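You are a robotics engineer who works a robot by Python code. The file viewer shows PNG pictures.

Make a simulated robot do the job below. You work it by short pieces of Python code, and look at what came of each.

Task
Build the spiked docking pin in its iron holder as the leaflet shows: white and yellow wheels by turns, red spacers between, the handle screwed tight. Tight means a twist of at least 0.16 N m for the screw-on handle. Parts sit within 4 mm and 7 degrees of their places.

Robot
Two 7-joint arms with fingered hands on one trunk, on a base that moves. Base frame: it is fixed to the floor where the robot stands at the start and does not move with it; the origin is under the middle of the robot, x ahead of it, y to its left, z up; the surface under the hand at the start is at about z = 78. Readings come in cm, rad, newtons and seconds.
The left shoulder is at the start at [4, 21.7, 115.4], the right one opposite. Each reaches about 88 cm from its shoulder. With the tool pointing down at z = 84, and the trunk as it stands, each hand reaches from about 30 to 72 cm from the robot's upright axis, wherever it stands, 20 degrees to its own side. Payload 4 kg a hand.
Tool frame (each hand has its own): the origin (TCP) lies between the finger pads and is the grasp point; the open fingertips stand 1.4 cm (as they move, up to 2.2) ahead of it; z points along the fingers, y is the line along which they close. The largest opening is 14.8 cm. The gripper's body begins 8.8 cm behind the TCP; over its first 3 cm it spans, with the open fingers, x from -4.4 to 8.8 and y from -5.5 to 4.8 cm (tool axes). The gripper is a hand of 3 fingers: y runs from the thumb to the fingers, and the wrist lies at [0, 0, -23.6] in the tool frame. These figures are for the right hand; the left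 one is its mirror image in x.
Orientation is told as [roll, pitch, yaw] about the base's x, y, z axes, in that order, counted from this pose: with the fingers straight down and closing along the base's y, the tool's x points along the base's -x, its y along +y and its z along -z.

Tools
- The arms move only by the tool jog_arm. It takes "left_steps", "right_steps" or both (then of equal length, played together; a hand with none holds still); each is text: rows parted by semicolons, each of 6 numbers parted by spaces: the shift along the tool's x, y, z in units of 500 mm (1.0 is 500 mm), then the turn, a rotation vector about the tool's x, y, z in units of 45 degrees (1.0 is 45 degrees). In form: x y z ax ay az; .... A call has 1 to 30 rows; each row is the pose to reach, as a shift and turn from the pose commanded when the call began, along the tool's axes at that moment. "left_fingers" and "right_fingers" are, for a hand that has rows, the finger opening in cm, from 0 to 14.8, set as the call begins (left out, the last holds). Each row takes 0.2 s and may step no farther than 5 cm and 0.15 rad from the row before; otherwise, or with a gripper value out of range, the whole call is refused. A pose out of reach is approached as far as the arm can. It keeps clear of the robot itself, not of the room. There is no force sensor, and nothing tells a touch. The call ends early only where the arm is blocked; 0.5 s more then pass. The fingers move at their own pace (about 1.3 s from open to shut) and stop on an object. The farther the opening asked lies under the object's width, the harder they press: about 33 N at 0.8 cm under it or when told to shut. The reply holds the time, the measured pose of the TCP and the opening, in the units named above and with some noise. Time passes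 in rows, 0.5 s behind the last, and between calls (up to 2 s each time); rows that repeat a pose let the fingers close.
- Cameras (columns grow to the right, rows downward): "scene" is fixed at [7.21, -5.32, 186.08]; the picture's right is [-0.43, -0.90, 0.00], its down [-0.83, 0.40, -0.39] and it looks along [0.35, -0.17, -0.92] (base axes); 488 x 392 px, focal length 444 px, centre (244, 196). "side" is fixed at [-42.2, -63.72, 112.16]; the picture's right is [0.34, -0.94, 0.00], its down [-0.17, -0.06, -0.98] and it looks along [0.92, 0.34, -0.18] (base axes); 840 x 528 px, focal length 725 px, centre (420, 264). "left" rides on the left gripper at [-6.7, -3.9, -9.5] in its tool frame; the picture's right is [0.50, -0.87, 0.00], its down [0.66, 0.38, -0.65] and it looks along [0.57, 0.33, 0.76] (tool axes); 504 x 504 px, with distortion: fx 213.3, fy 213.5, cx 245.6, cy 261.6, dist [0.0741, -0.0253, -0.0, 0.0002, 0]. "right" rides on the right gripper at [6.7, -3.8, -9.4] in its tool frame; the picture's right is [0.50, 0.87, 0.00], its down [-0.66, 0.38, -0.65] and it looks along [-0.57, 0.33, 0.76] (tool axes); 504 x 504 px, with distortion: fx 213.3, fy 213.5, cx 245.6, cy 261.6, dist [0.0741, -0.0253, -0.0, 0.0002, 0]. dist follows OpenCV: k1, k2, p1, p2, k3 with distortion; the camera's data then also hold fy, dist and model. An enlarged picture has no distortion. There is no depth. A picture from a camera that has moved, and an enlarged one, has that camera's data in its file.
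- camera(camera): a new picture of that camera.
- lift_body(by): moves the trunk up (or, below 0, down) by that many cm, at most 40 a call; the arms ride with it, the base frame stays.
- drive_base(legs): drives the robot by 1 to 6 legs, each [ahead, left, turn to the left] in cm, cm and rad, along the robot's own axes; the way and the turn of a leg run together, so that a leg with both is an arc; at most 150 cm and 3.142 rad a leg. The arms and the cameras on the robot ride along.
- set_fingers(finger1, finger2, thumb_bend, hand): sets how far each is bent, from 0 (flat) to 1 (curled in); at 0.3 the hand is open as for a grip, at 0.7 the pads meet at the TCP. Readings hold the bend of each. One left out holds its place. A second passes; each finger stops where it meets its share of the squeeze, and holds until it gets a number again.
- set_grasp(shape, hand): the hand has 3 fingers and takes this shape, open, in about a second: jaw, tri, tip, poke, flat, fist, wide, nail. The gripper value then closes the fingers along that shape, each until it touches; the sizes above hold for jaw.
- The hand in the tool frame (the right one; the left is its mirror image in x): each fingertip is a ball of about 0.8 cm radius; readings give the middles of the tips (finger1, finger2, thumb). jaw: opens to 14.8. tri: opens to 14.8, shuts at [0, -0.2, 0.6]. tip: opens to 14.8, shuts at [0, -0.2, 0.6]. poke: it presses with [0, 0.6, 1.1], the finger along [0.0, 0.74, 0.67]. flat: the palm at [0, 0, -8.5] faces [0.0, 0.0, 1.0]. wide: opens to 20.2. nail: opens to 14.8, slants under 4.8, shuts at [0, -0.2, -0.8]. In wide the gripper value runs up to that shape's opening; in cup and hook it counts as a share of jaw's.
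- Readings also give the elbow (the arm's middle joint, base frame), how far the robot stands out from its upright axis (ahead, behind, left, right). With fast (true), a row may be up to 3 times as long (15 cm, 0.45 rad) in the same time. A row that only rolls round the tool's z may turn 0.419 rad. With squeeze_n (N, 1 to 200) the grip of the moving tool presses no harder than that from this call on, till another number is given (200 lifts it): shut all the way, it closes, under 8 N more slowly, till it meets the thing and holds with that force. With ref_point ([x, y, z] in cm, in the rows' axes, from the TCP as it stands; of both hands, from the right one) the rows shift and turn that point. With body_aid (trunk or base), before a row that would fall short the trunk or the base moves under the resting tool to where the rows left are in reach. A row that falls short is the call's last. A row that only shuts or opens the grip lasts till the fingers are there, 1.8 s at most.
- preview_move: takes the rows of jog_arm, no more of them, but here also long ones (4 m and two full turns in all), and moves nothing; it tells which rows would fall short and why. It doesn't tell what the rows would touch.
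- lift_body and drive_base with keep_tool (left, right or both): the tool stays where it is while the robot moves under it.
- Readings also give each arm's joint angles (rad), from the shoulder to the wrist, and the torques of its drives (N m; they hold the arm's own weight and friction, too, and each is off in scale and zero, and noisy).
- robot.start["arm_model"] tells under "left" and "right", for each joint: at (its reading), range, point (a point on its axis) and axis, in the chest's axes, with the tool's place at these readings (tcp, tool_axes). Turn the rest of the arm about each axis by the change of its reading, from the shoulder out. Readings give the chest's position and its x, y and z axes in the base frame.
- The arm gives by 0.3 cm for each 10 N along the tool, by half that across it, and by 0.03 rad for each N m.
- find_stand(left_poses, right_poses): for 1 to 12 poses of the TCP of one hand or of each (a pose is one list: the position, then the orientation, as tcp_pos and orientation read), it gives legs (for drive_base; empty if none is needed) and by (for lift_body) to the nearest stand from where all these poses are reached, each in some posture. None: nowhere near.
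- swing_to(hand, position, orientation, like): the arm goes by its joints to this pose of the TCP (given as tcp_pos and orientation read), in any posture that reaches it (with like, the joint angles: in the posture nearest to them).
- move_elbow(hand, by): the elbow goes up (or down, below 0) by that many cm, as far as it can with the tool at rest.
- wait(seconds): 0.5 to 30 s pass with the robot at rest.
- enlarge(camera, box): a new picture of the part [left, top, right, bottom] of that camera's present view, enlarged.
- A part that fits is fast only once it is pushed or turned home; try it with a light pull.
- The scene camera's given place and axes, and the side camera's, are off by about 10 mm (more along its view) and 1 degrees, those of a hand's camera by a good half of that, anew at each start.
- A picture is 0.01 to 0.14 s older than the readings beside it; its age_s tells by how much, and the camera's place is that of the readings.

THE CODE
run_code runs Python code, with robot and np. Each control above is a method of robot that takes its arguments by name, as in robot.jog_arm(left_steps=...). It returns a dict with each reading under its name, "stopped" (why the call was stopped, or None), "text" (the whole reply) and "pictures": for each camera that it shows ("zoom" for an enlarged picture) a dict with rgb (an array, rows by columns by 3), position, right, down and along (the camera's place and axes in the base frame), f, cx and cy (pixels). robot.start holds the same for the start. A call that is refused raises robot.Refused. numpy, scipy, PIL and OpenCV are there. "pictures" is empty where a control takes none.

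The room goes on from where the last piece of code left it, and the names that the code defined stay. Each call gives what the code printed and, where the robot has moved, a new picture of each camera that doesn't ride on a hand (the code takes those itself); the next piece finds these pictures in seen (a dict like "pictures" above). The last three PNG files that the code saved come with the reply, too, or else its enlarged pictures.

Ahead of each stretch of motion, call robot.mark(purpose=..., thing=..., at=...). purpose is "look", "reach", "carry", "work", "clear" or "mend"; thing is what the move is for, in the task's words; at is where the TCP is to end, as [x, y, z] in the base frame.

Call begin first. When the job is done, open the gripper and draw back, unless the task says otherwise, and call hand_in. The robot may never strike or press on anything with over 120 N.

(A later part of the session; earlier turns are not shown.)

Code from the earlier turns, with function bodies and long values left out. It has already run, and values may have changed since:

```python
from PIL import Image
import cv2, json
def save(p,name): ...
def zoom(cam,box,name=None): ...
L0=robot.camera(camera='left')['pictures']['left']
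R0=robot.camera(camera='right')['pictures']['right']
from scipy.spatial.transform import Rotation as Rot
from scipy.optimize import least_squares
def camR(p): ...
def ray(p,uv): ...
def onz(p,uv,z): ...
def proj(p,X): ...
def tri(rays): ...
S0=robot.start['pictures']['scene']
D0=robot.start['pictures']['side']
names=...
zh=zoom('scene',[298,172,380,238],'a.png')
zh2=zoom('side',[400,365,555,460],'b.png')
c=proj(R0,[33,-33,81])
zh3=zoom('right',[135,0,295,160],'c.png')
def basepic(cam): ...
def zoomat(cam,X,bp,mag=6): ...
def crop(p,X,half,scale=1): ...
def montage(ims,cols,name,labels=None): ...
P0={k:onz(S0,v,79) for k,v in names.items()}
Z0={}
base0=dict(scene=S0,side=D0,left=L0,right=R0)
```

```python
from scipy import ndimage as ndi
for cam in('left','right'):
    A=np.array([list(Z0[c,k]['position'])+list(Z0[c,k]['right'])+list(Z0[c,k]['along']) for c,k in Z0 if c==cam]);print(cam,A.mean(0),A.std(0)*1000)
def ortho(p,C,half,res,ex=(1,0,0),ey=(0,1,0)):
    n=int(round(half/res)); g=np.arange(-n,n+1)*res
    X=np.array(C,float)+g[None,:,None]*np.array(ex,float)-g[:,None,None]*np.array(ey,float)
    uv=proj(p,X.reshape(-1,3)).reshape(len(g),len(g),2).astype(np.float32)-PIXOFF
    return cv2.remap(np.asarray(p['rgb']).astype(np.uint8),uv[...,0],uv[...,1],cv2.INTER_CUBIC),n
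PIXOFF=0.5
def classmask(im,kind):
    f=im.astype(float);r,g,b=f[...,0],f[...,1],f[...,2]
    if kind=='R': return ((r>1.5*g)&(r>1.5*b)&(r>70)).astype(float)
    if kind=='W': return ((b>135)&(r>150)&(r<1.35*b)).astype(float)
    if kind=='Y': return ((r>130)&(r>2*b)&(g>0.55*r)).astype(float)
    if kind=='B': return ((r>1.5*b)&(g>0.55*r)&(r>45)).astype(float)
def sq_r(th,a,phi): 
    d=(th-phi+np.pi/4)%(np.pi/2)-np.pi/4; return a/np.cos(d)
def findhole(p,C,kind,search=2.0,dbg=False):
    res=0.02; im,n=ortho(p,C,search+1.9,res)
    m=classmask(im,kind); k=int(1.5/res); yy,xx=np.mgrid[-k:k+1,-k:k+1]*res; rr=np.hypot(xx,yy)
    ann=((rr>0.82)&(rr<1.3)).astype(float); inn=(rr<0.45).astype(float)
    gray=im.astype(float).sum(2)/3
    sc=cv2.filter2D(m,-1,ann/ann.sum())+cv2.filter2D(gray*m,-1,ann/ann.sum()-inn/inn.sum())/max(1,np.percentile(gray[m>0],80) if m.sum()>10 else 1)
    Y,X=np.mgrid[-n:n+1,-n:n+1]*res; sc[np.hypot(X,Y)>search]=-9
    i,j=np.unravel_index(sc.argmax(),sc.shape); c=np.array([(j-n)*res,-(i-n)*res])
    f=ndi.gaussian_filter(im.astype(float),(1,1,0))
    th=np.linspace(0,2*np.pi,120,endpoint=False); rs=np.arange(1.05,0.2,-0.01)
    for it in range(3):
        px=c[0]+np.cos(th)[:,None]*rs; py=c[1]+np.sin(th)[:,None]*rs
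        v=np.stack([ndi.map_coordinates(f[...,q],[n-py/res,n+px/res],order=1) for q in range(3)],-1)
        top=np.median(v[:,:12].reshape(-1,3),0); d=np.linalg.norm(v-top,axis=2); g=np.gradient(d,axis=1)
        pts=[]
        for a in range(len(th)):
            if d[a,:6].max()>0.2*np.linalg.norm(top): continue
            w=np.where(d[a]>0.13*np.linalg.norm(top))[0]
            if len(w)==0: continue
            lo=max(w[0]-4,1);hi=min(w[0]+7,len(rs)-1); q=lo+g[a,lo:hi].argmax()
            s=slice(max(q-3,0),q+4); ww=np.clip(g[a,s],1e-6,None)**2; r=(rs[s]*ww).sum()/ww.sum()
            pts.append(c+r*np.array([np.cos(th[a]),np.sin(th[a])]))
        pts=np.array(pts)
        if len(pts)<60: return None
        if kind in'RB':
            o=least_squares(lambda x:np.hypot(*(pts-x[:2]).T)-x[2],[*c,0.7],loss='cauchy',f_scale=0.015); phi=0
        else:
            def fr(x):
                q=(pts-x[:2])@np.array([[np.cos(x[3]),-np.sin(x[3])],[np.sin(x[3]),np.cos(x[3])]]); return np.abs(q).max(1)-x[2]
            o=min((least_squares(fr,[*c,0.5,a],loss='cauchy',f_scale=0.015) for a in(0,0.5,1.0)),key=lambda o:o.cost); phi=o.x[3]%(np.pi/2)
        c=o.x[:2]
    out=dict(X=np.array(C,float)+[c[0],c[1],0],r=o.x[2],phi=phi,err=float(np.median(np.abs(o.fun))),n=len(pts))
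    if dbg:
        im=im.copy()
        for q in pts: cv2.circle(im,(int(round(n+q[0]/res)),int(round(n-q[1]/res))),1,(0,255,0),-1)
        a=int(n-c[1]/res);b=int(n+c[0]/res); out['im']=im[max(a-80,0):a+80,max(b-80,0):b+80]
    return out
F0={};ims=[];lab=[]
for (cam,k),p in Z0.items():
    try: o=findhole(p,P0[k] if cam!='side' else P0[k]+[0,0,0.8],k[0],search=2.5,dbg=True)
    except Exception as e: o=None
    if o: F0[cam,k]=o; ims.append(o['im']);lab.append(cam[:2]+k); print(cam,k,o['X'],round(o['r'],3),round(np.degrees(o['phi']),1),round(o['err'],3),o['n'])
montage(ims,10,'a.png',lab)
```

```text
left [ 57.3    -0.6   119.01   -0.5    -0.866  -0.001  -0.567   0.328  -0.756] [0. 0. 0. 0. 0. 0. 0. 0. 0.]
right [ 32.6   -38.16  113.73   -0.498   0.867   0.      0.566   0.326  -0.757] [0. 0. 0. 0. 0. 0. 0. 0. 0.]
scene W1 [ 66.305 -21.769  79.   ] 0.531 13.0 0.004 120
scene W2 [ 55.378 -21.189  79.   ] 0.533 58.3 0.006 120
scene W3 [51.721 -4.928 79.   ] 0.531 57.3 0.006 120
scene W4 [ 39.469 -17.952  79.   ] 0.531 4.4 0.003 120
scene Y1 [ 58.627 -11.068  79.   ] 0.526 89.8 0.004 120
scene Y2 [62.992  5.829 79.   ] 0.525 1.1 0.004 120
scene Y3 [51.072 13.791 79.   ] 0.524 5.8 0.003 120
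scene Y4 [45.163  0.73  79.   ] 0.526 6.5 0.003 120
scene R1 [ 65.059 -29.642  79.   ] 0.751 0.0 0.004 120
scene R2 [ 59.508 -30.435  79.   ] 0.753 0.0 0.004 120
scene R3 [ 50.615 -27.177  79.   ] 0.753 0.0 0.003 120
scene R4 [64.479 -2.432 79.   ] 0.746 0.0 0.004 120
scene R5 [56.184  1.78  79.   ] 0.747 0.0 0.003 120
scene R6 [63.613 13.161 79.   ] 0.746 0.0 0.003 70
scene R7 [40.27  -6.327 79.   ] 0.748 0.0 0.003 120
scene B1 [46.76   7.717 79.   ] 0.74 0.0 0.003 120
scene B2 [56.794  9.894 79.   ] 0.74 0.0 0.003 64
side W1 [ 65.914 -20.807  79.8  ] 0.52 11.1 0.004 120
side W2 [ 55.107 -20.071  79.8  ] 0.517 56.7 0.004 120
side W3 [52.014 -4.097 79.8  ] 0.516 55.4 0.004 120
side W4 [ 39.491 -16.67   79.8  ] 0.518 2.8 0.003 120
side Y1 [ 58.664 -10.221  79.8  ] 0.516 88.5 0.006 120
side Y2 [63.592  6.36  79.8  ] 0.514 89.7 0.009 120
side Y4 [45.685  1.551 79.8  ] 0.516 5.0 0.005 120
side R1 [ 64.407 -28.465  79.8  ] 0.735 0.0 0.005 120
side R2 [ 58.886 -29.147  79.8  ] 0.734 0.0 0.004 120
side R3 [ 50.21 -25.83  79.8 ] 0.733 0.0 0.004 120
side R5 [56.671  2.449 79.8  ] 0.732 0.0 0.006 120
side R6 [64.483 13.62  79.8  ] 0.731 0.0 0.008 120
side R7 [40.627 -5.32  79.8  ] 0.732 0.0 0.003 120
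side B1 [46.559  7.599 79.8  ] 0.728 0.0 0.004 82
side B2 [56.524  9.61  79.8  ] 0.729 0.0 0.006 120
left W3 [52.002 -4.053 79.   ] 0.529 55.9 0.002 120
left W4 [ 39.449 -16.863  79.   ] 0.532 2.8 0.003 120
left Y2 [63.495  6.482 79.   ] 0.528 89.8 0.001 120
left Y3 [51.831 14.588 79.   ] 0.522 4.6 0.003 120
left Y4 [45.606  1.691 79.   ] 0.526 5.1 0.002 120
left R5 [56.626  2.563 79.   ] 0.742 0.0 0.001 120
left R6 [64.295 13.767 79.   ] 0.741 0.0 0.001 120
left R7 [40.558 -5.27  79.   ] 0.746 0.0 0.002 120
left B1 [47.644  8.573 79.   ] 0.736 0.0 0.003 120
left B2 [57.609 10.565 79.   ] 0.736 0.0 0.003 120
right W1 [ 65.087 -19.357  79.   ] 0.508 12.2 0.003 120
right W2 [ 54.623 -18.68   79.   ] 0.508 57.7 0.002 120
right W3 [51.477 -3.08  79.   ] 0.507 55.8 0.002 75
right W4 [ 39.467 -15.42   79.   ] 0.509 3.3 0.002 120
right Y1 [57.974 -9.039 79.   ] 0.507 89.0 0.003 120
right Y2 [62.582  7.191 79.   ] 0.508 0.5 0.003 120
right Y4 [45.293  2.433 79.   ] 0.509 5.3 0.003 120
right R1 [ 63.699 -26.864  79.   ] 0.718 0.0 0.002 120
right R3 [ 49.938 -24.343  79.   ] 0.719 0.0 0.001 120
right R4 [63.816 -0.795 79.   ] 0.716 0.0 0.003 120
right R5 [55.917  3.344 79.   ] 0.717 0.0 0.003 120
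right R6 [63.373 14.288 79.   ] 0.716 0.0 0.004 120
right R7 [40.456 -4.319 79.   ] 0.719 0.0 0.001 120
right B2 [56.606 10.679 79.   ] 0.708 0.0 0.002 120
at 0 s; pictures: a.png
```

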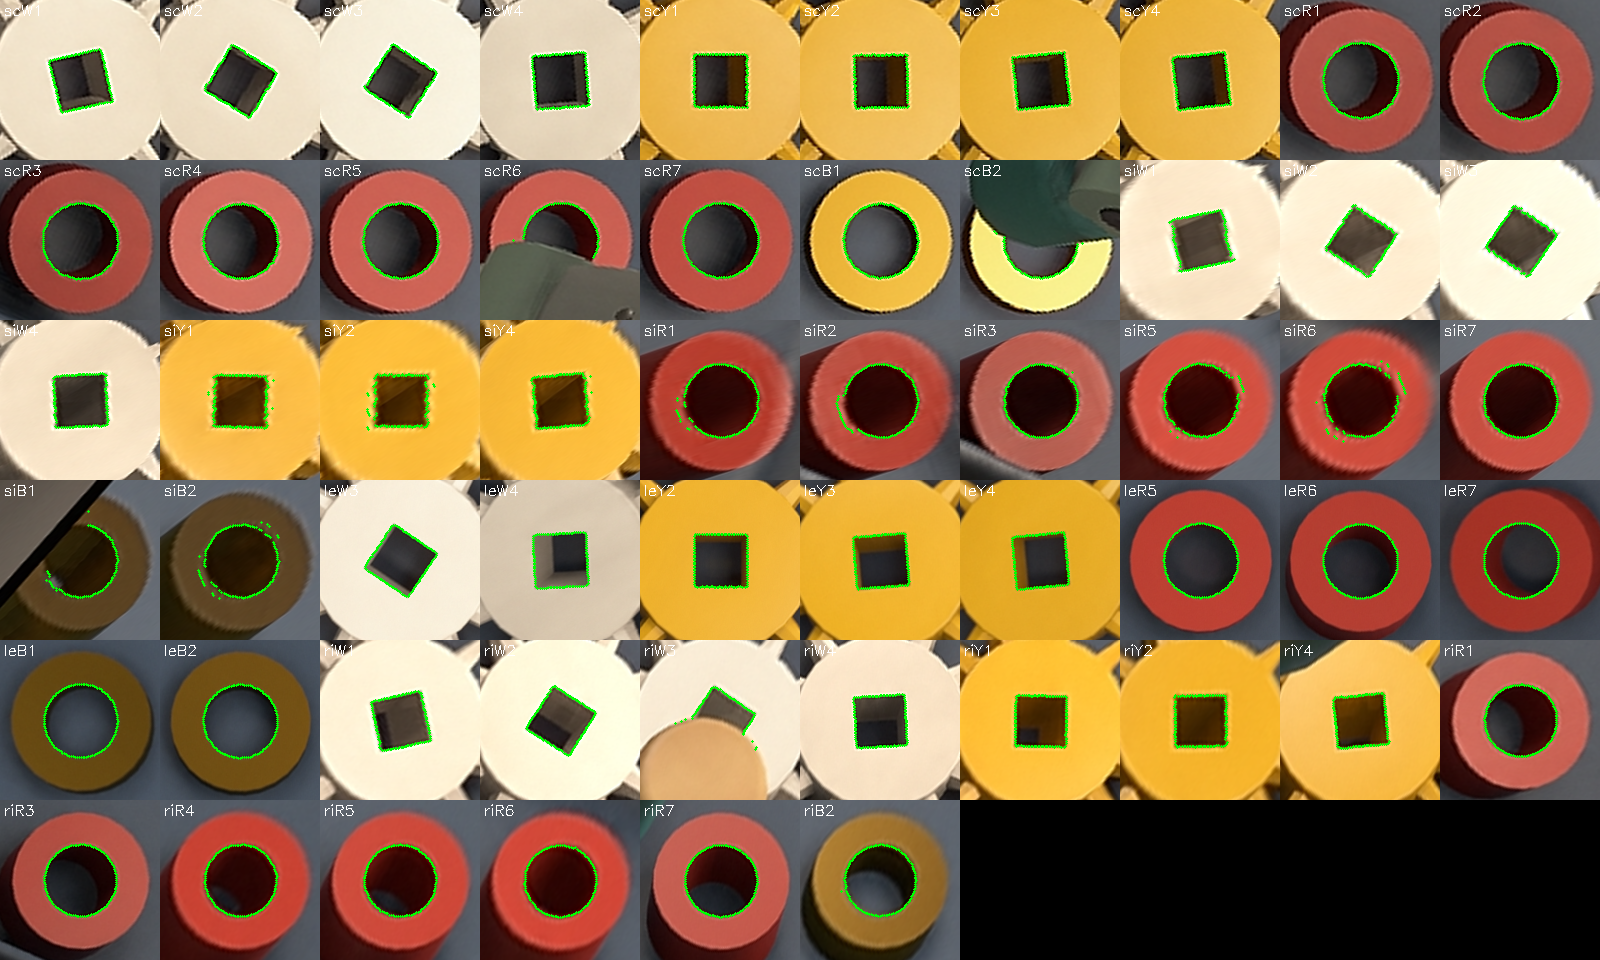

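```python
RT0=np.diag([-1.,1,-1])
def Rof(o): return Rot.from_euler('xyz',o).as_matrix()@RT0
def pose(r,h): return np.array(r[h+'_tcp_pos'],float),Rof(r[h+'_orientation'])
def tips(r,h):
    p,R=pose(r,h); return p+np.array(r[h+'_fingertips'])@R.T
st=robot.start
ims=[];lab=[];ZT={}
for cam,h in(('side','right'),('scene','right'),('scene','left'),('side','left')):
    for i,X in enumerate(tips(st,h)):
        z=zoomat(cam,X,base0[cam]);ZT[cam,h,i]=z
        im,uv=crop(z,X,150 if cam=='side' else 100,1 if cam=='side' else 1.5); cv2.drawMarker(im,(150,150),(255,0,0),0,12); ims.append(im);lab.append(f'{cam} {h} {i}')
montage(ims,6,'a.png',lab)
ims=[];lab=[]
for h in('right','left'):
    for i,X in enumerate(tips(st,h)):
        z=zoomat(h,X,base0[h],4);ZT[h,h,i]=z
        im,uv=crop(z,X,240,0.75); cv2.drawMarker(im,(180,180),(255,0,0),0,12); ims.append(im);lab.append(f'{h} {i}')
montage(ims,3,'b.png',lab)
p,R=pose(st,'right'); print(R.T@(R0['position']-p),R.T@camR(R0))
p,R=pose(st,'left'); print(R.T@(L0['position']-p),R.T@camR(L0))
```

```text
[ 6.699 -3.642 -9.408] [[ 0.498 -0.656 -0.567]
 [ 0.867  0.38   0.323]
 [ 0.004 -0.652  0.758]]
[-6.696 -4.097 -9.427] [[ 0.5    0.655  0.566]
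 [-0.866  0.378  0.329]
 [ 0.002 -0.654  0.756]]
at 0 s; pictures: a.png, b.png
```

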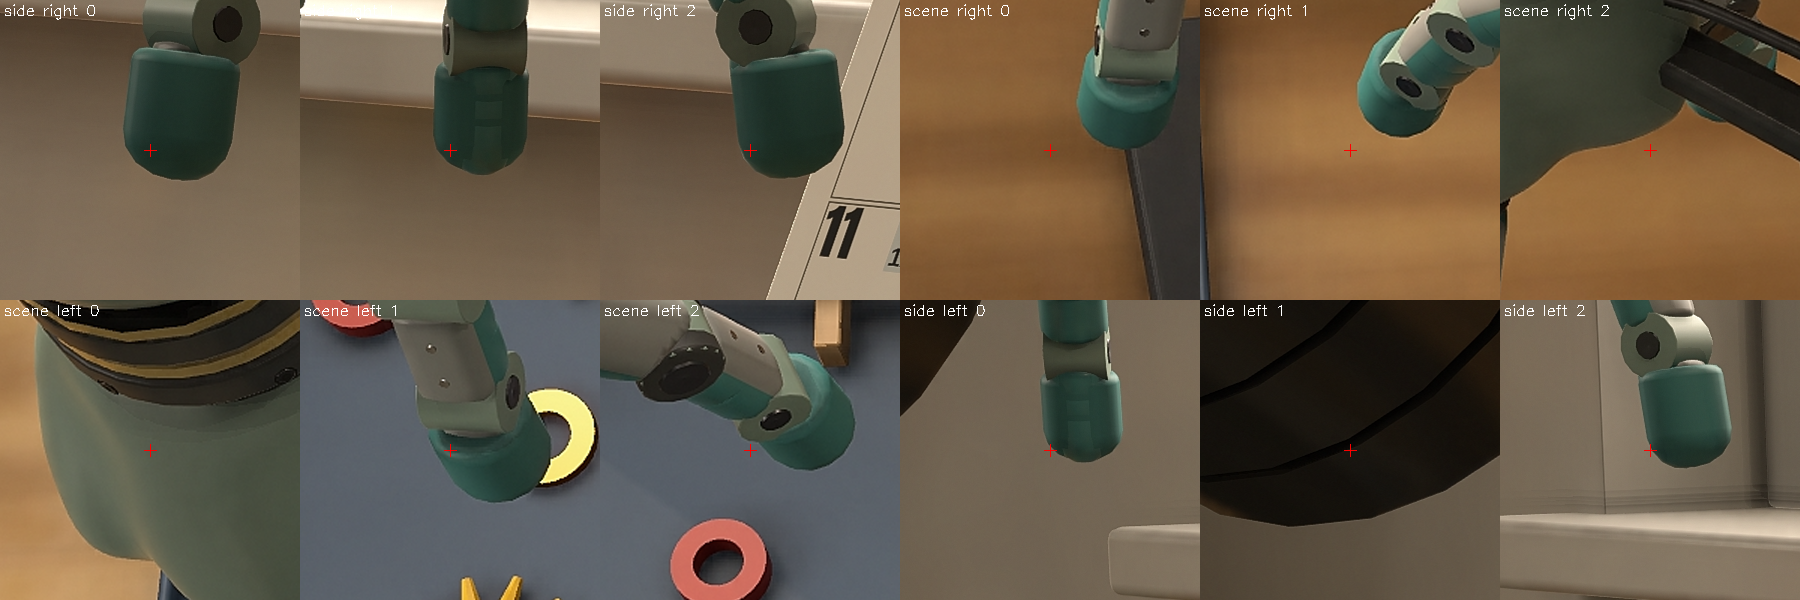

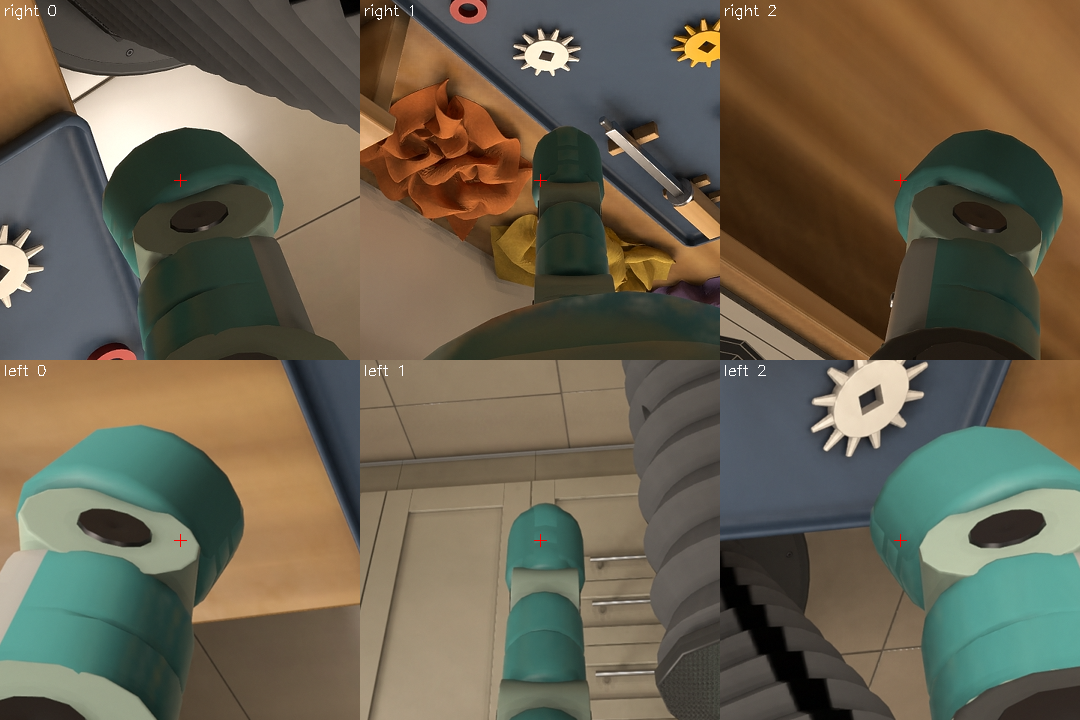

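```python
OBS=[]   # (cam, viewid, pos, R, name, xy, sigma_rad)
def orth(R):
    U,_,V=np.linalg.svd(R);return U@V
def addobs(cam,vid,p,name,uv,sig=0.6):
    xy=np.array([(uv[0]-p['cx'])/p['f'],(uv[1]-p['cy'])/p.get('fy',p['f'])])
    OBS.append(dict(cam=cam,vid=vid,pos=np.array(p['position'],float),R=orth(camR(p)),name=name,xy=xy,sig=sig/p['f']))
for (cam,k),o in F0.items():
    if o['n']>=100: addobs(cam,cam+'0',Z0[cam,k],k,proj(Z0[cam,k],o['X']),0.4)
# holder corners by hand: order far-left, far-right, near-right, near-left (scene view)
hs=dict(i0=(213.5,146.5),i1=(268.5,140.5),i2=(277,192),i3=(221,198),o0=(180,122.5),o1=(292,110.5),o2=(311,217),o3=(196.5,229))
hd=dict(i0=(406,79),i1=(494,102),i2=(432,132),i3=(344,106.5),o0=(397,53),o1=(577,101.5),o2=(443,163),o3=(260,110))
hr=dict(i0=(248,275),i1=(202,212),i2=(247,154),i3=(293,225),o0=(248,331),o1=(150,204),o2=(247,79),o3=(343,229))
for cam,p,d in(('scene',zh,hs),('side',zh2,hd),('right',zh3,hr)):
    for k,uv in d.items(): addobs(cam,cam+'0',p,'hold_'+k,np.array(uv)+0.5,1.5)
CAL={c:np.zeros(6) for c in('scene','side','left','right')}
PT={k:v.copy() for k,v in P0.items() if k not in('H','HOLD')}
for k in hs: PT['hold_'+k]=tri([ray(zh,hs[k]),ray(zh2,hd[k]),ray(zh3,hr[k])])[0]
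VN={}
PRI={'scene':[1,1,1.5,.015,.015,.015],'side':[1,1,1.5,.015,.015,.015],'left':[.4,.4,.6,.008,.008,.008],'right':[.4,.4,.6,.008,.008,.008]}
TIE={k:'z'+('W' if k[0] in'WY' else k[0]) for k in PT if len(k)==2}; TIE.update({k:'zH' for k in PT if k.startswith('hold')})
EXTRA=[]
def BA(verbose=True,vs=(0.03,0.001)):
    global COV
    cams=list(CAL); vids=sorted({o['vid'] for o in OBS if o['cam'] in('left','right')}); pts=sorted({o['name'] for o in OBS}); ties=sorted({TIE[k] for k in pts if k in TIE})
    x0=np.concatenate([CAL[c] for c in cams]+[VN.get(v,np.zeros(6)) for v in vids]+[PT[k] for k in pts]+[[np.mean([PT[k][2] for k in pts if TIE.get(k)==t])] for t in ties])
    ci=np.array([cams.index(o['cam']) for o in OBS]); vi=np.array([vids.index(o['vid']) if o['vid'] in vids else len(vids) for o in OBS]); pi=np.array([pts.index(o['name']) for o in OBS])
    pos=np.array([o['pos'] for o in OBS]);RR=np.array([o['R'] for o in OBS]);xy=np.array([o['xy'] for o in OBS]);sg=np.array([o['sig'] for o in OBS])
    a=6*len(cams);b=a+6*len(vids);c_=b+3*len(pts); tk=[(i,ties.index(TIE[k])) for i,k in enumerate(pts) if k in TIE]; ti=np.array(tk)
    pri=np.concatenate([PRI[c] for c in cams])
    def f(x):
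        C=x[:a].reshape(-1,6);V=np.vstack([x[a:b].reshape(-1,6),np.zeros((1,6))]);X=x[b:c_].reshape(-1,3)
        D=C[ci]+V[vi]
        q=np.einsum('nji,nj->ni',RR,X[pi]-pos)-D[:,:3]; q=Rot.from_rotvec(-D[:,3:]).apply(q)
        r=[((q[:,:2]/q[:,2:]-xy)/sg[:,None]).ravel(),x[:a]/pri,(V[:-1]/np.repeat(vs,3)).ravel(),(X[ti[:,0],2]-x[c_:][ti[:,1]])/0.005]
        for e in EXTRA: r.append(np.atleast_1d(e(dict(zip(cams,C)),dict(zip(pts,X)))))
        return np.concatenate(r)
    o=least_squares(f,x0,loss='soft_l1',f_scale=2.0,x_scale='jac'); x=o.x
    sd=np.sqrt(np.diag(np.linalg.pinv(o.jac.T@o.jac)))
    for i,c in enumerate(cams): CAL[c]=x[6*i:6*i+6]
    for i,v in enumerate(vids): VN[v]=x[a+6*i:a+6*i+6]
    for i,k in enumerate(pts): PT[k]=x[b+3*i:b+3*i+3]
    res=o.fun[:2*len(OBS)].reshape(-1,2)
    if verbose:
        for i,c in enumerate(cams): print(c,CAL[c][:3],np.degrees(CAL[c][3:]),'sd',sd[6*i:6*i+3],np.degrees(sd[6*i+3:6*i+6]),'rms',np.sqrt((res[ci==i]**2).mean()).round(2))
        print('ties',dict(zip(ties,x[c_:].round(3))),'sd',sd[c_:])
        print('bad',[(OBS[i]['vid'],OBS[i]['name'],res[i].round(1)) for i in np.where(np.abs(res).max(1)>3)[0]][:12])
    return dict(zip(pts,sd[b:c_].reshape(-1,3)))
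sd=BA()
for k in PT: print(k,PT[k],sd[k])
def cal(p,cam,vid=None):
    D=CAL[cam]+(VN.get(vid,0) if vid else 0); R=orth(camR(p)); q=dict(p); q['position']=np.array(p['position'])+R@D[:3]; R2=R@Rot.from_rotvec(D[3:]).as_matrix()
    q['right'],q['down'],q['along']=R2.T; return q
```

```text
scene [-0.796  0.458  2.016] [-0.459 -0.545  1.15 ] sd [0.407 0.401 0.874] [0.109 0.162 0.251] rms 0.39
side [-0.359  0.309  0.128] [-0.259 -0.358 -0.054] sd [0.525 0.397 0.965] [0.027 0.264 0.054] rms 0.25
left [-0.163  0.072  0.901] [-0.351 -0.372 -0.405] sd [0.374 0.338 0.418] [0.241 0.199 0.215] rms 0.14
right [-0.539  0.177 -1.074] [ 0.265 -0.03   0.043] sd [0.366 0.331 0.42 ] [0.08  0.188 0.212] rms 0.27
ties {'zB': np.float64(78.535), 'zH': np.float64(82.828), 'zR': np.float64(78.937), 'zW': np.float64(78.938)} sd [0.481 0.457 0.479 0.479]
bad []
W1 [ 65.493 -19.787  78.938] [0.42  0.359 0.479]
W2 [ 54.811 -19.06   78.938] [0.367 0.339 0.479]
W3 [51.587 -3.09  78.938] [0.368 0.352 0.478]
W4 [ 39.298 -15.664  78.938] [0.338 0.321 0.479]
Y1 [58.228 -9.214 78.938] [0.388 0.347 0.479]
Y2 [62.913  7.321 78.938] [0.436 0.411 0.479]
Y3 [51.368 15.354 78.938] [0.402 0.446 0.479]
Y4 [45.265  2.566 78.939] [0.363 0.368 0.479]
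R1 [ 64.086 -27.446  78.937] [0.411 0.374 0.479]
R2 [ 58.64  -28.134  78.937] [0.383 0.366 0.479]
R3 [ 50.021 -24.832  78.937] [0.35  0.343 0.479]
R4 [64.176 -0.825 78.937] [0.429 0.378 0.479]
R5 [56.13   3.439 78.937] [0.395 0.383 0.479]
R6 [63.709 14.547 78.937] [0.454 0.453 0.479]
R7 [40.318 -4.298 78.937] [0.349 0.339 0.479]
B1 [47.145  9.475 78.535] [0.379 0.406 0.481]
B2 [57.097 11.479 78.536] [0.415 0.426 0.481]
hold_i0 [ 35.424 -41.313  82.828] [0.352 0.404 0.457]
hold_i1 [ 34.652 -43.454  82.829] [0.356 0.417 0.457]
hold_i2 [ 32.53  -42.682  82.828] [0.359 0.411 0.457]
hold_i3 [ 33.365 -40.523  82.828] [0.354 0.399 0.457]
hold_o0 [ 36.973 -40.646  82.828] [0.35  0.401 0.457]
hold_o1 [ 35.345 -45.077  82.828] [0.357 0.427 0.457]
hold_o2 [ 30.94  -43.373  82.828] [0.363 0.415 0.457]
hold_o3 [ 32.592 -38.926  82.828] [0.354 0.39  0.457]
at 0 s; pictures: none, as the robot has not moved
```

```python
zp_s=zoom('side',[280,265,420,353],'a.png')
zp_c=zoom('scene',[105,120,186,185]);
zp_r=zoom('right',[245,285,329,369])
montage([cv2.resize(zp_c['rgb'],None,fx=2,fy=2,interpolation=cv2.INTER_CUBIC),cv2.resize(zp_r['rgb'],None,fx=2,fy=2,interpolation=cv2.INTER_CUBIC)],2,'b.png')
zha=zoom('side',[232,290,372,378],'c.png')
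```

```text
at 0 s; pictures: a.png, c.png
```

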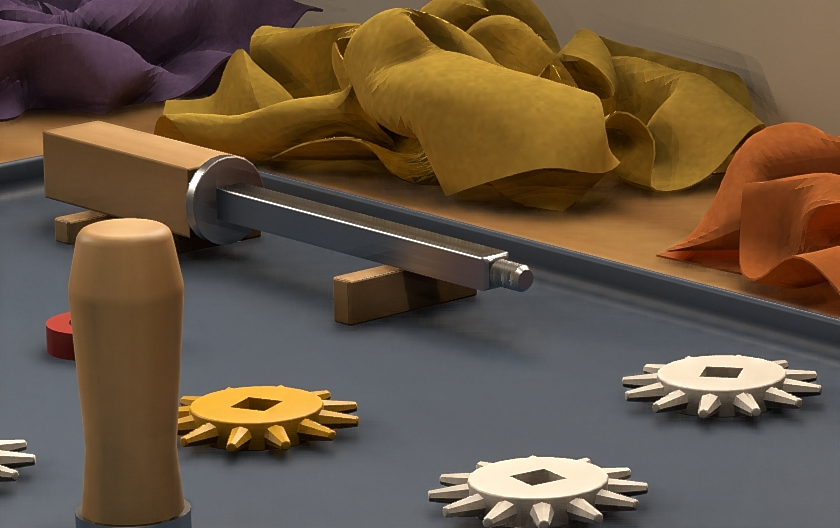

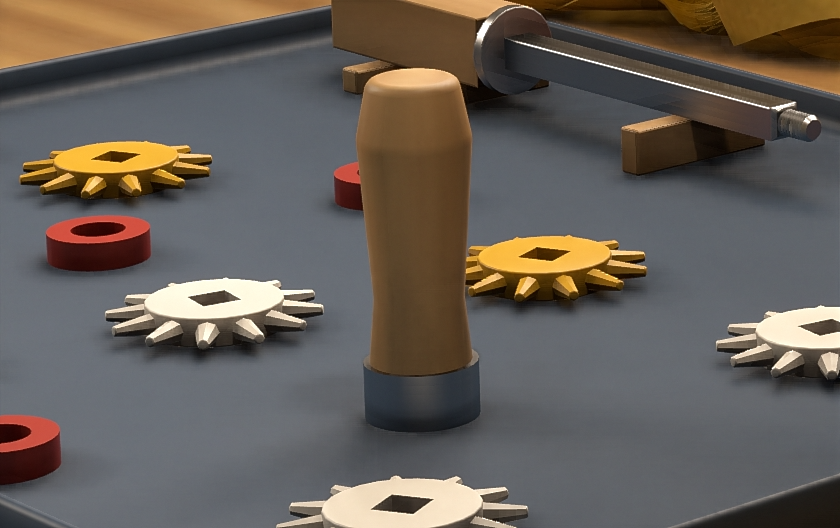

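View /workdir/runs/start0/b.png

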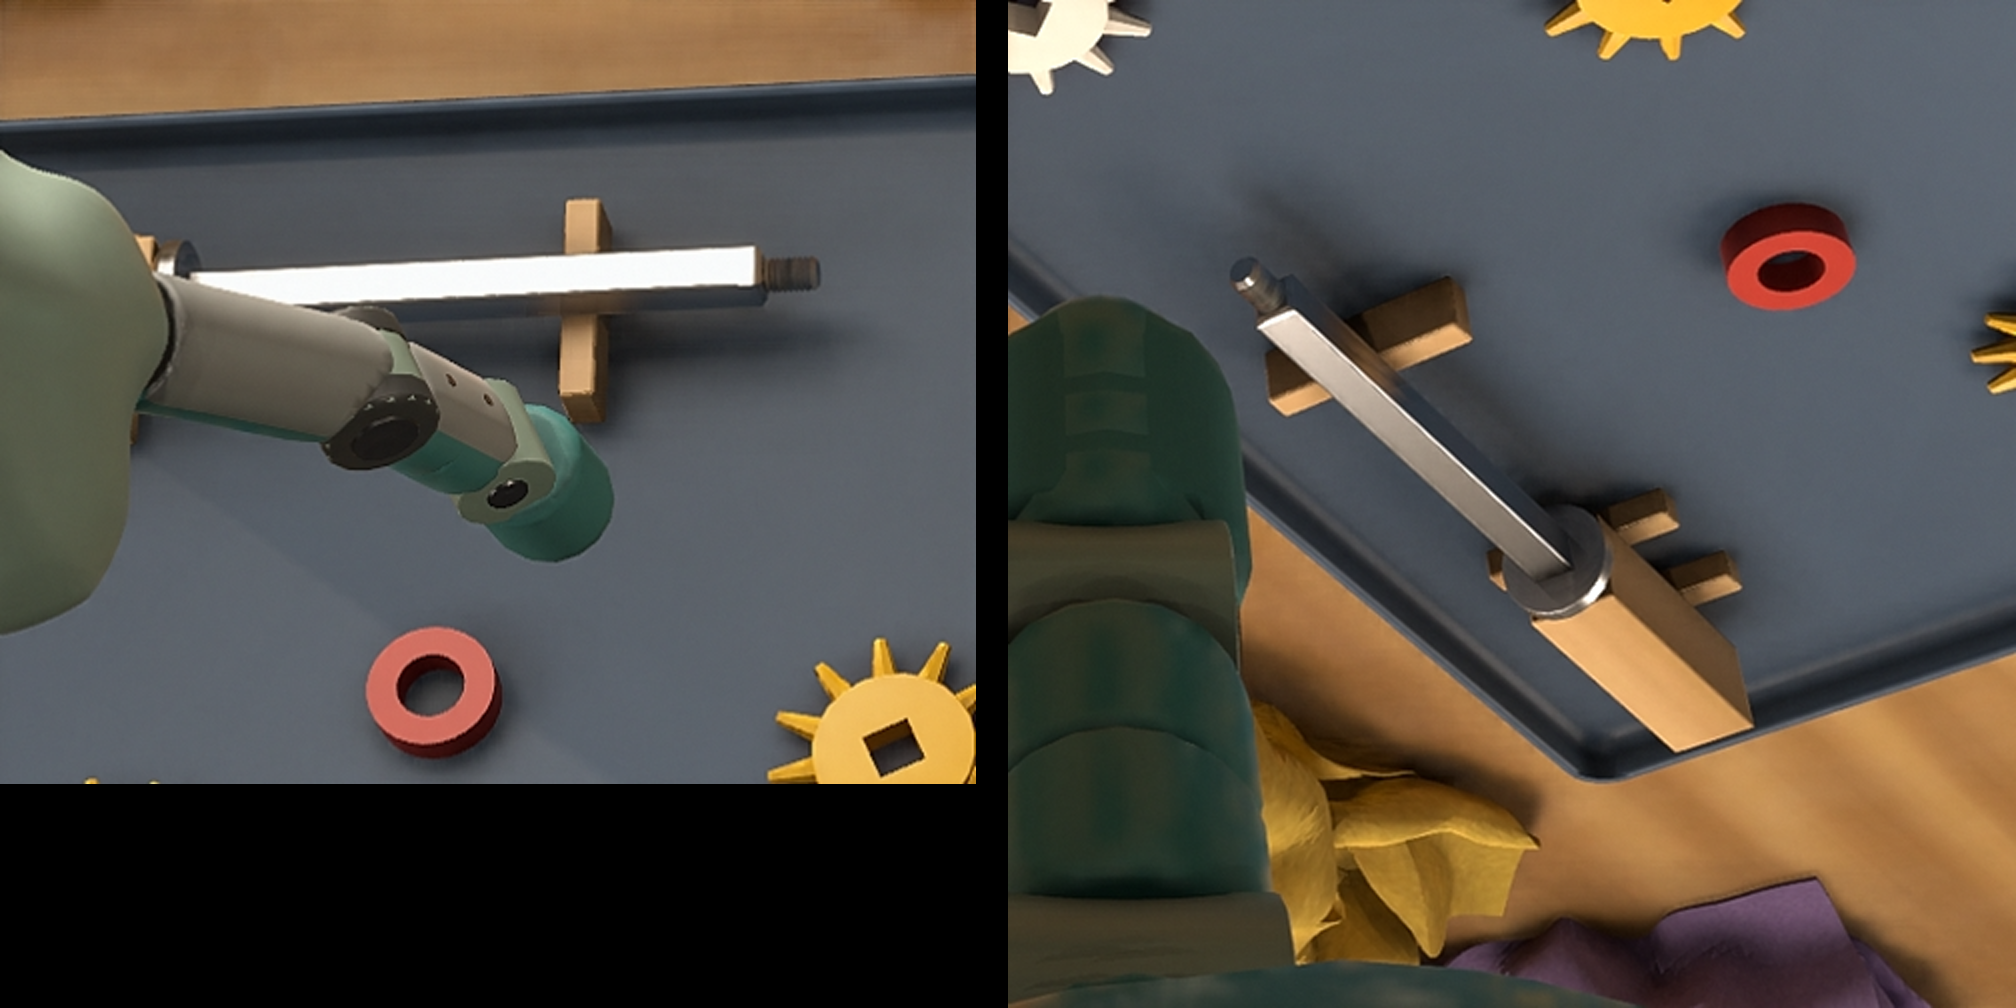

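```python
cs=cal(zp_s,'side');cc=cal(zp_c,'scene');cr=cal(zp_r,'right','right0')
def T3(s=None,c=None,r=None):
    rs=[]
    if s: rs.append(ray(cs,np.array(s)+.5))
    if c: rs.append(ray(cc,(np.array(c)+.5)/2))
    if r: rs.append(ray(cr,(np.array(r)-[1008,0]+.5)/2))
    return tri(rs)
pin={}
for k,a in dict(stud=((525.5,277.5),(819,272),(1245,268)),tn=((488,259),(757,285),(1291,308)),tf=((508,252),(755,247),(1259,325)),
  bn=((43,131),None,(1754,725)),bf=((96,121),None,(1677,752)),cn=((188,169),None,(1608,589)),bb=((45,197),None,(1740,650)),rn=((219,188),None,(1572,567))).items():
    X,e=T3(*a);pin[k]=X;print(k,X,np.round(e,3))
d=pin['tn']-pin['rn'];print('rod',np.linalg.norm(d),np.degrees(np.arctan2(d[1],d[0])),'block',np.linalg.norm(pin['bn']-pin['cn']),np.linalg.norm(pin['bn']-pin['bf']),pin['bn'][2]-pin['bb'][2])
print('socket',[np.linalg.norm(PT['hold_i%d'%i]-PT['hold_i%d'%((i+1)%4)]).round(3) for i in range(4)],np.mean([PT['hold_i%d'%i] for i in range(4)],0))
for i in range(4):
    d=PT['hold_o%d'%i]-PT['hold_o%d'%((i+1)%4)];print(np.linalg.norm(d),np.degrees(np.arctan2(d[1],d[0])))
# tray orthophoto from scene
zt=zoom('scene',[55,110,275,287]);ct=cal(zt,'scene')
tl=[cal(zoom('scene',[x,y,x+120,y+96]),'scene') for x in(55,155) for y in(112,185)]
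C=np.array([58,-5,79.2]);acc=None
for t in tl:
    im,n=ortho(t,C,34,0.06,ex=(0,-1,0),ey=(1,0,0)); acc=im if acc is None else np.where(acc.sum(2,keepdims=True)>20,acc,im)
acc=acc.copy()
for k in PT:
    if len(k)==2:
        q=PT[k]-C; cv2.putText(acc,k,(int(n-q[1]/.06)+20,int(n-q[0]/.06)-25),0,0.6,(0,255,0),2)
Image.fromarray(acc).save('a.png');print(n)
```

```text
stud [ 68.954 -12.275  80.095] [0.033 0.039 0.063]
tn [ 69.144 -10.956  80.474] [0.075 0.062 0.018]
tf [ 69.973 -11.251  80.519] [0.04  0.016 0.029]
bn [76.95   8.344 81.163] [0.024 0.024]
bf [79.103  7.637 81.092] [0.014 0.014]
cn [73.834  1.296 81.116] [0.055 0.055]
bb [76.982  8.433 79.007] [0.088 0.088]
rn [74.143  0.478 80.559] [0.029 0.029]
rod 12.479714272808557 -113.61443267237732 block 7.705672675494533 2.267783309479836 2.156018849551373
socket [np.float64(2.277), np.float64(2.258), np.float64(2.315), np.float64(2.205)] [ 33.993 -41.993  82.828]
4.720819381537718 69.82495941525993
4.7237801544543885 -21.145680435781635
4.743185277900394 -110.38470016778307
4.706858914409824 158.57890888515809
567
at 0 s; pictures: a.png
```

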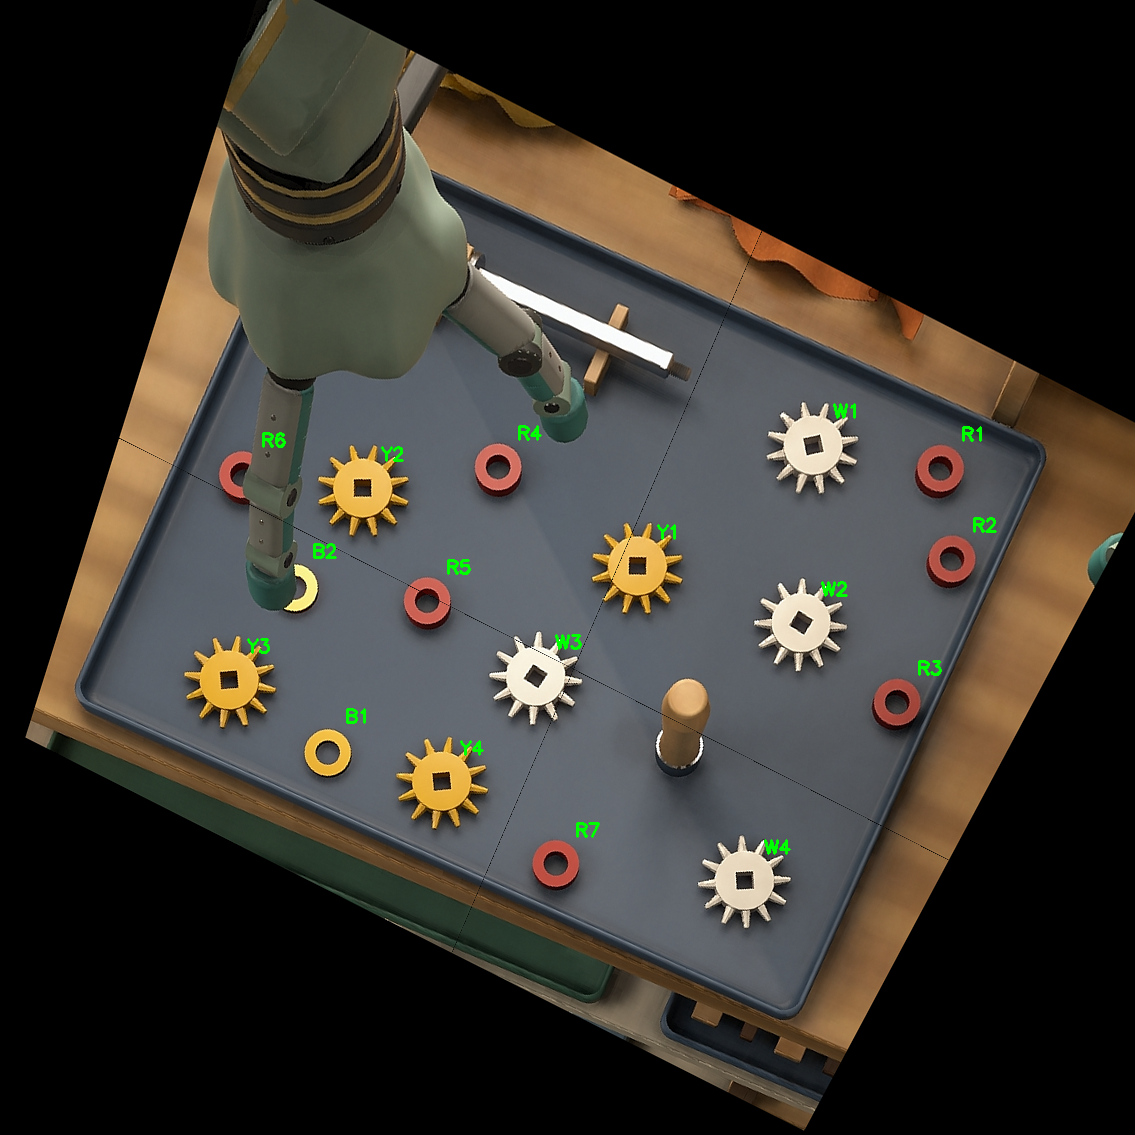

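```python
z1=zoom('scene',[0,230,200,392]);z2=zoom('scene',[205,20,325,116]);z3=zoom('side',[440,230,600,345])
z4=zoom('left',[60,160,400,500])
montage([z1['rgb'],z2['rgb']],2,'a.png');save(z3,'b.png');save(z4,'c.png')
```

```text
at 0 s; pictures: a.png, b.png, c.png
```

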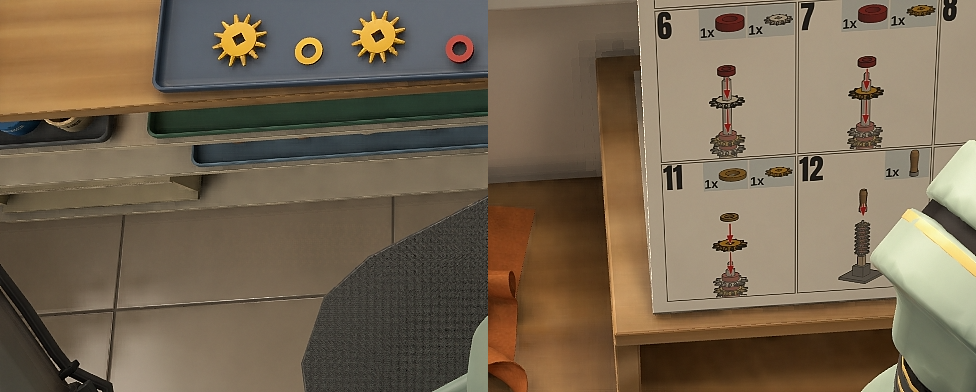

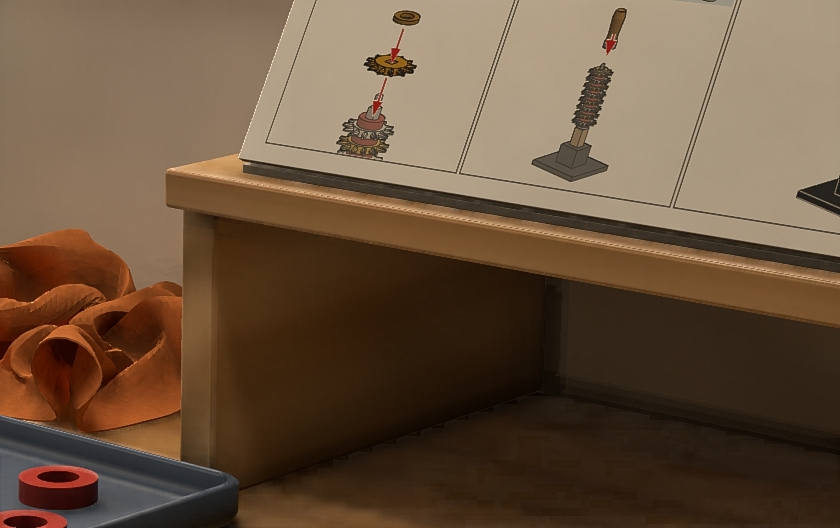

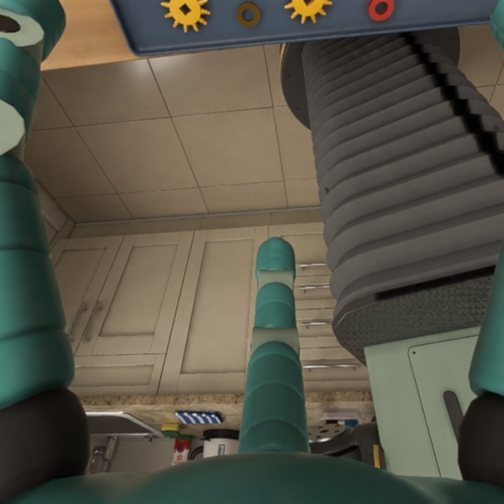

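```python
c2=cal(z2,'scene');c3=cal(z3,'side')
print('shelf',tri([ray(c3,(166,170)),ray(c2,(125,333))]),'leaf',tri([ray(c3,(239,159)),ray(c2,(164,311))]))
print('leaf TL',tri([ray(cal(D0,'side'),(542,98)),ray(cal(D0,'side'),(542,98))]) if 0 else '')
ch=cal(zha,'side'); zhl=zoomat('left',[46,-11,83],L0,4); chl=cal(zhl,'left','left0'); zhs=zoomat('scene',[46.5,-11,82],S0)
montage([zhl['rgb'],zhs['rgb']],2,'a.png')
AM=robot.start['arm_model']
def FK(q,h='right',full=False):
    m=AM[h];T=np.eye(4);P=[]
    for i in range(7):
        P.append(T[:3,:3]@m['point'][i]+T[:3,3])
        a=np.array(m['axis'][i]);a=a/np.linalg.norm(a);R=Rot.from_rotvec(a*(q[i]-m['at'][i])).as_matrix();p=np.array(m['point'][i])
        A=np.eye(4);A[:3,:3]=R;A[:3,3]=p-R@p;T=T@A
    p=T[:3,:3]@m['tcp']+T[:3,3];R=T[:3,:3]@np.array(m['tool_axes']).T
    return (p,R,np.array(P)) if full else (p,R)
def IK(p,R,q0,chest,h='right',Rc=np.eye(3)):
    p=Rc.T@(np.array(p)-chest);R=Rc.T@R;rg=np.array(AM[h]['range'])
    def f(q):
        a,b=FK(q,h);return np.r_[a-p,20*Rot.from_matrix(orth(b@R.T)).as_rotvec(),0.05*(q-q0)]
    o=least_squares(f,np.clip(q0,rg[:,0]+.01,rg[:,1]-.01),bounds=(rg[:,0],rg[:,1]));return o.x,np.linalg.norm(o.fun[:6])
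def Ry(yaw): return Rof([0,0,np.radians(yaw)])
q0=np.array(st['right_joint angles']);print(FK(q0)[0]+st['chest position'])
for sh in (18,24):
  chest=np.array([0.5+0.407*sh,0.914*sh,115.4]);print(sh,chest)
  for k,X in [('pin',[72.5,-4,80.5]),('R1',PT['R1']),('R6',PT['R6']),('R7',PT['R7']),('W4',PT['W4']),('Y3',PT['Y3']),('hold',[34,-42,103]),('hold',[34,-42,110])]:
    out=[]
    q=q0
    for yaw in(0,33,66,100):
        q,e=IK(X,Ry(yaw),q,chest);out.append((q[6].round(2),round(e,2)))
    print(k,q.round(2),out)
```

```text
shelf (array([ 67.028, -30.332,  89.509]), [0.012919468643380077, 0.012919468643379478]) leaf (array([ 66.978, -33.   ,  90.101]), [0.01802891839783083, 0.018028918397835957])
leaf TL 
[ 38.898 -34.147 104.818]
18 [  7.826  16.452 115.4  ]
pin [-1.15  2.57  0.57  1.61 -1.37  0.63  0.41] [(np.float64(2.15), np.float64(11.63)), (np.float64(1.58), np.float64(11.63)), (np.float64(1.0), np.float64(11.63)), (np.float64(0.41), np.float64(11.63))]
R1 [-1.15  2.57  0.11  1.38 -0.73  0.62 -0.35] [(np.float64(1.4), np.float64(3.96)), (np.float64(0.82), np.float64(3.96)), (np.float64(0.24), np.float64(3.95)), (np.float64(-0.35), np.float64(3.95))]
R6 [-1.15  2.57  0.73  1.95 -1.68  0.56  0.95] [(np.float64(2.69), np.float64(17.38)), (np.float64(2.12), np.float64(17.38)), (np.float64(1.54), np.float64(17.38)), (np.float64(0.95), np.float64(17.37))]
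R7 [-1.15  2.57  0.43  2.35 -2.22  0.75  1.41] [(np.float64(3.0), np.float64(2.37)), (np.float64(2.58), np.float64(2.11)), (np.float64(2.0), np.float64(2.11)), (np.float64(1.41), np.float64(2.11))]
W4 [-1.03  2.57  0.02  2.31 -2.38  0.46  1.51] [(np.float64(2.66), np.float64(0.0)), (np.float64(2.23), np.float64(0.0)), (np.float64(1.87), np.float64(0.0)), (np.float64(1.51), np.float64(0.0))]
Y3 [-1.15  2.57  0.73  2.17 -1.85  0.6   1.2 ] [(np.float64(2.95), np.float64(14.6)), (np.float64(2.37), np.float64(14.6)), (np.float64(1.79), np.float64(14.6)), (np.float64(1.2), np.float64(14.6))]
hold [ 0.3   2.18 -0.62  1.82 -1.46  1.44 -0.72] [(np.float64(1.01), np.float64(0.0)), (np.float64(0.45), np.float64(0.0)), (np.float64(-0.13), np.float64(0.0)), (np.float64(-0.72), np.float64(0.0))]
hold [ 0.32  2.23 -0.5   1.72 -1.47  1.68 -0.86] [(np.float64(0.88), np.float64(0.0)), (np.float64(0.31), np.float64(0.0)), (np.float64(-0.27), np.float64(0.0)), (np.float64(-0.86), np.float64(0.0))]
24 [ 10.268  21.936 115.4  ]
pin [-1.15  2.57  0.5   1.56 -1.29  0.66  0.28] [(np.float64(2.02), np.float64(8.54)), (np.float64(1.45), np.float64(8.54)), (np.float64(0.87), np.float64(8.54)), (np.float64(0.28), np.float64(8.54))]
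R1 [-1.15  2.53  0.    1.33 -0.58  0.63 -0.56] [(np.float64(1.18), np.float64(3.33)), (np.float64(0.6), np.float64(3.33)), (np.float64(0.03), np.float64(3.32)), (np.float64(-0.56), np.float64(3.32))]
R6 [-1.15  2.57  0.68  1.95 -1.67  0.6   0.9 ] [(np.float64(2.65), np.float64(13.35)), (np.float64(2.07), np.float64(13.35)), (np.float64(1.5), np.float64(13.35)), (np.float64(0.9), np.float64(13.35))]
R7 [-1.13  2.57  0.26  2.4  -2.43  0.72  1.56] [(np.float64(3.0), np.float64(0.95)), (np.float64(2.71), np.float64(0.0)), (np.float64(2.15), np.float64(0.0)), (np.float64(1.56), np.float64(0.0))]
W4 [-0.94  2.37 -0.1   2.3  -2.32  0.49  1.22] [(np.float64(2.39), np.float64(0.0)), (np.float64(1.92), np.float64(0.0)), (np.float64(1.53), np.float64(0.0)), (np.float64(1.22), np.float64(0.0))]
Y3 [-1.15  2.57  0.67  2.2  -1.89  0.65  1.2 ] [(np.float64(2.95), np.float64(10.75)), (np.float64(2.37), np.float64(10.75)), (np.float64(1.8), np.float64(10.75)), (np.float64(1.2), np.float64(10.75))]
hold [ 0.34  2.17 -0.75  1.66 -1.44  1.47 -0.93] [(np.float64(0.8), np.float64(0.0)), (np.float64(0.23), np.float64(0.0)), (np.float64(-0.34), np.float64(0.0)), (np.float64(-0.93), np.float64(0.0))]
hold [ 0.34  2.23 -0.62  1.56 -1.47  1.7  -1.07] [(np.float64(0.67), np.float64(0.0)), (np.float64(0.1), np.float64(0.0)), (np.float64(-0.48), np.float64(0.0)), (np.float64(-1.07), np.float64(0.0))]
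at 0 s; pictures: a.png
```

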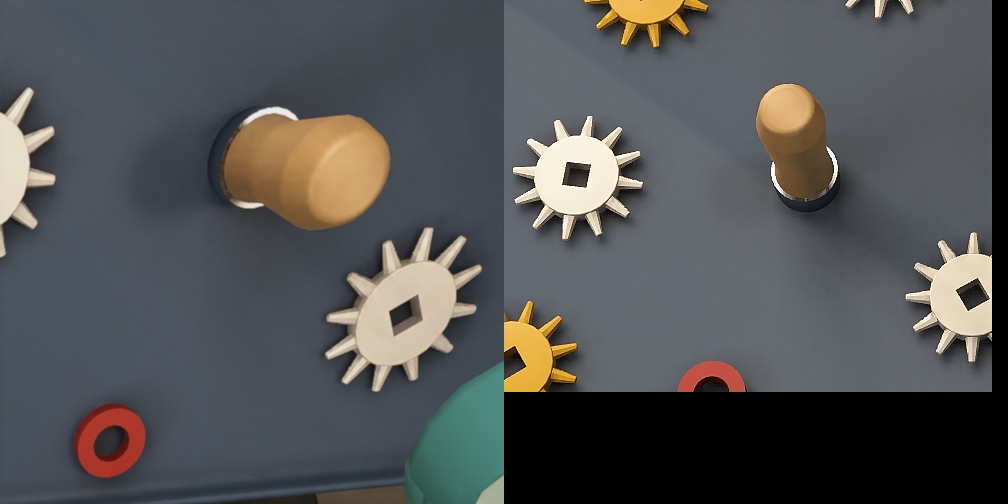

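```python
rg=np.array(AM['right']['range'])
def IK2(p,R,q0,chest,Rc):
    p=Rc.T@(np.array(p)-chest);R=Rc.T@R
    def f(q):
        a,b=FK(q);m=np.minimum(q-rg[:,0],rg[:,1]-q)
        return np.r_[a-p,20*Rot.from_matrix(orth(b@R.T)).as_rotvec(),0.02*(q-q0),0.3*np.clip(0.45-m,0,None)]
    o=least_squares(f,np.clip(q0,rg[:,0]+.01,rg[:,1]-.01),bounds=(rg[:,0],rg[:,1]),max_nfev=60);q=o.x
    return q,np.linalg.norm(o.fun[:6]),np.minimum(q-rg[:,0],rg[:,1]-q)
nU=np.array([0.914,-0.407,0]);nV=np.array([0.407,0.914,0])
def Rpitch(yaw,a): return Ry(yaw)@Rot.from_rotvec([0,np.radians(a),0]).as_matrix()
print(Rpitch(69.3,90))
keys=[('pin',[72.5,-4,80.5],Ry(66)),('p45',[53,-23,98],Rpitch(68,45)),('ins',[34,-42,99],Rpitch(69.3,90)),('ins2',[34,-42,92],Rpitch(69.3,90)),('hold',[34,-42,103],Ry(60)),('holdH',[34,-42,111],Ry(60))]+[(k,PT[k]+[0,0,.5],Ry(60)) for k in('W4','R1','R6','Y3','R7')]
for hd_,u,v in[(25,0,22),(35,0,22),(35,-4,22),(45,-4,18),(35,-4,30),(45,-6,26)]:
    Rc=Rot.from_euler('z',hd_,degrees=True).as_matrix();chest=u*nU+v*nV+[0,0,115.4];q=q0;out=[]
    for k,X,R in keys:
        q,e,m=IK2(X,R,q,chest,Rc);out.append(f'{k}:{e:.1f}/{m.min():.2f}j{m.argmin()+1}')
    print(hd_,u,v,' '.join(out))
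```

```text
[[-0.    -0.935 -0.353]
 [-0.     0.353 -0.935]
 [ 1.     0.    -0.   ]]
25 0 22 pin:0.0/0.01j1 p45:0.0/0.43j2 ins:0.0/0.28j5 ins2:0.0/0.09j1 hold:0.0/0.15j2 holdH:0.0/0.14j2 W4:0.0/0.05j4 R1:0.0/0.54j3 R6:0.0/0.71j3 Y3:0.0/0.31j4 R7:2.2/0.00j4
35 0 22 pin:0.0/0.26j1 p45:0.0/0.38j4 ins:0.0/0.29j4 ins2:0.0/0.20j5 hold:0.0/0.25j3 holdH:0.0/0.18j3 W4:0.0/0.04j4 R1:0.0/0.60j2 R6:0.0/0.04j1 Y3:0.0/0.01j1 R7:3.2/0.00j4
35 -4 22 pin:0.0/0.14j1 p45:0.0/0.43j2 ins:0.0/0.38j5 ins2:0.0/0.25j5 hold:0.0/0.32j3 holdH:0.0/0.23j2 W4:0.0/0.16j4 R1:0.0/0.65j1 R6:0.0/0.04j1 Y3:0.0/0.06j1 R7:0.9/0.00j4
45 -4 18 pin:0.0/0.44j1 p45:0.0/0.42j2 ins:0.0/0.37j4 ins2:0.0/0.39j5 hold:0.0/0.16j3 holdH:0.0/0.09j2 W4:0.0/0.12j4 R1:0.0/0.66j3 R6:0.0/0.71j4 Y3:0.0/0.26j4 R7:1.5/0.00j4
35 -4 30 pin:0.0/0.42j1 p45:0.0/0.42j2 ins:0.0/0.35j5 ins2:0.0/0.28j5 hold:0.0/0.23j3 holdH:0.0/0.21j2 W4:0.0/0.31j4 R1:0.0/0.81j3 R6:0.0/0.57j4 Y3:0.0/0.13j4 R7:0.0/0.01j4
45 -6 26 pin:0.0/0.77j2 p45:0.0/0.38j2 ins:0.0/0.42j5 ins2:0.0/0.43j5 hold:0.0/0.05j3 holdH:0.0/0.10j3 W4:0.0/0.33j4 R1:0.0/0.15j7 R6:0.3/0.00j2 Y3:0.0/0.16j4 R7:0.0/0.04j4
at 0 s; pictures: none, as the robot has not moved
```

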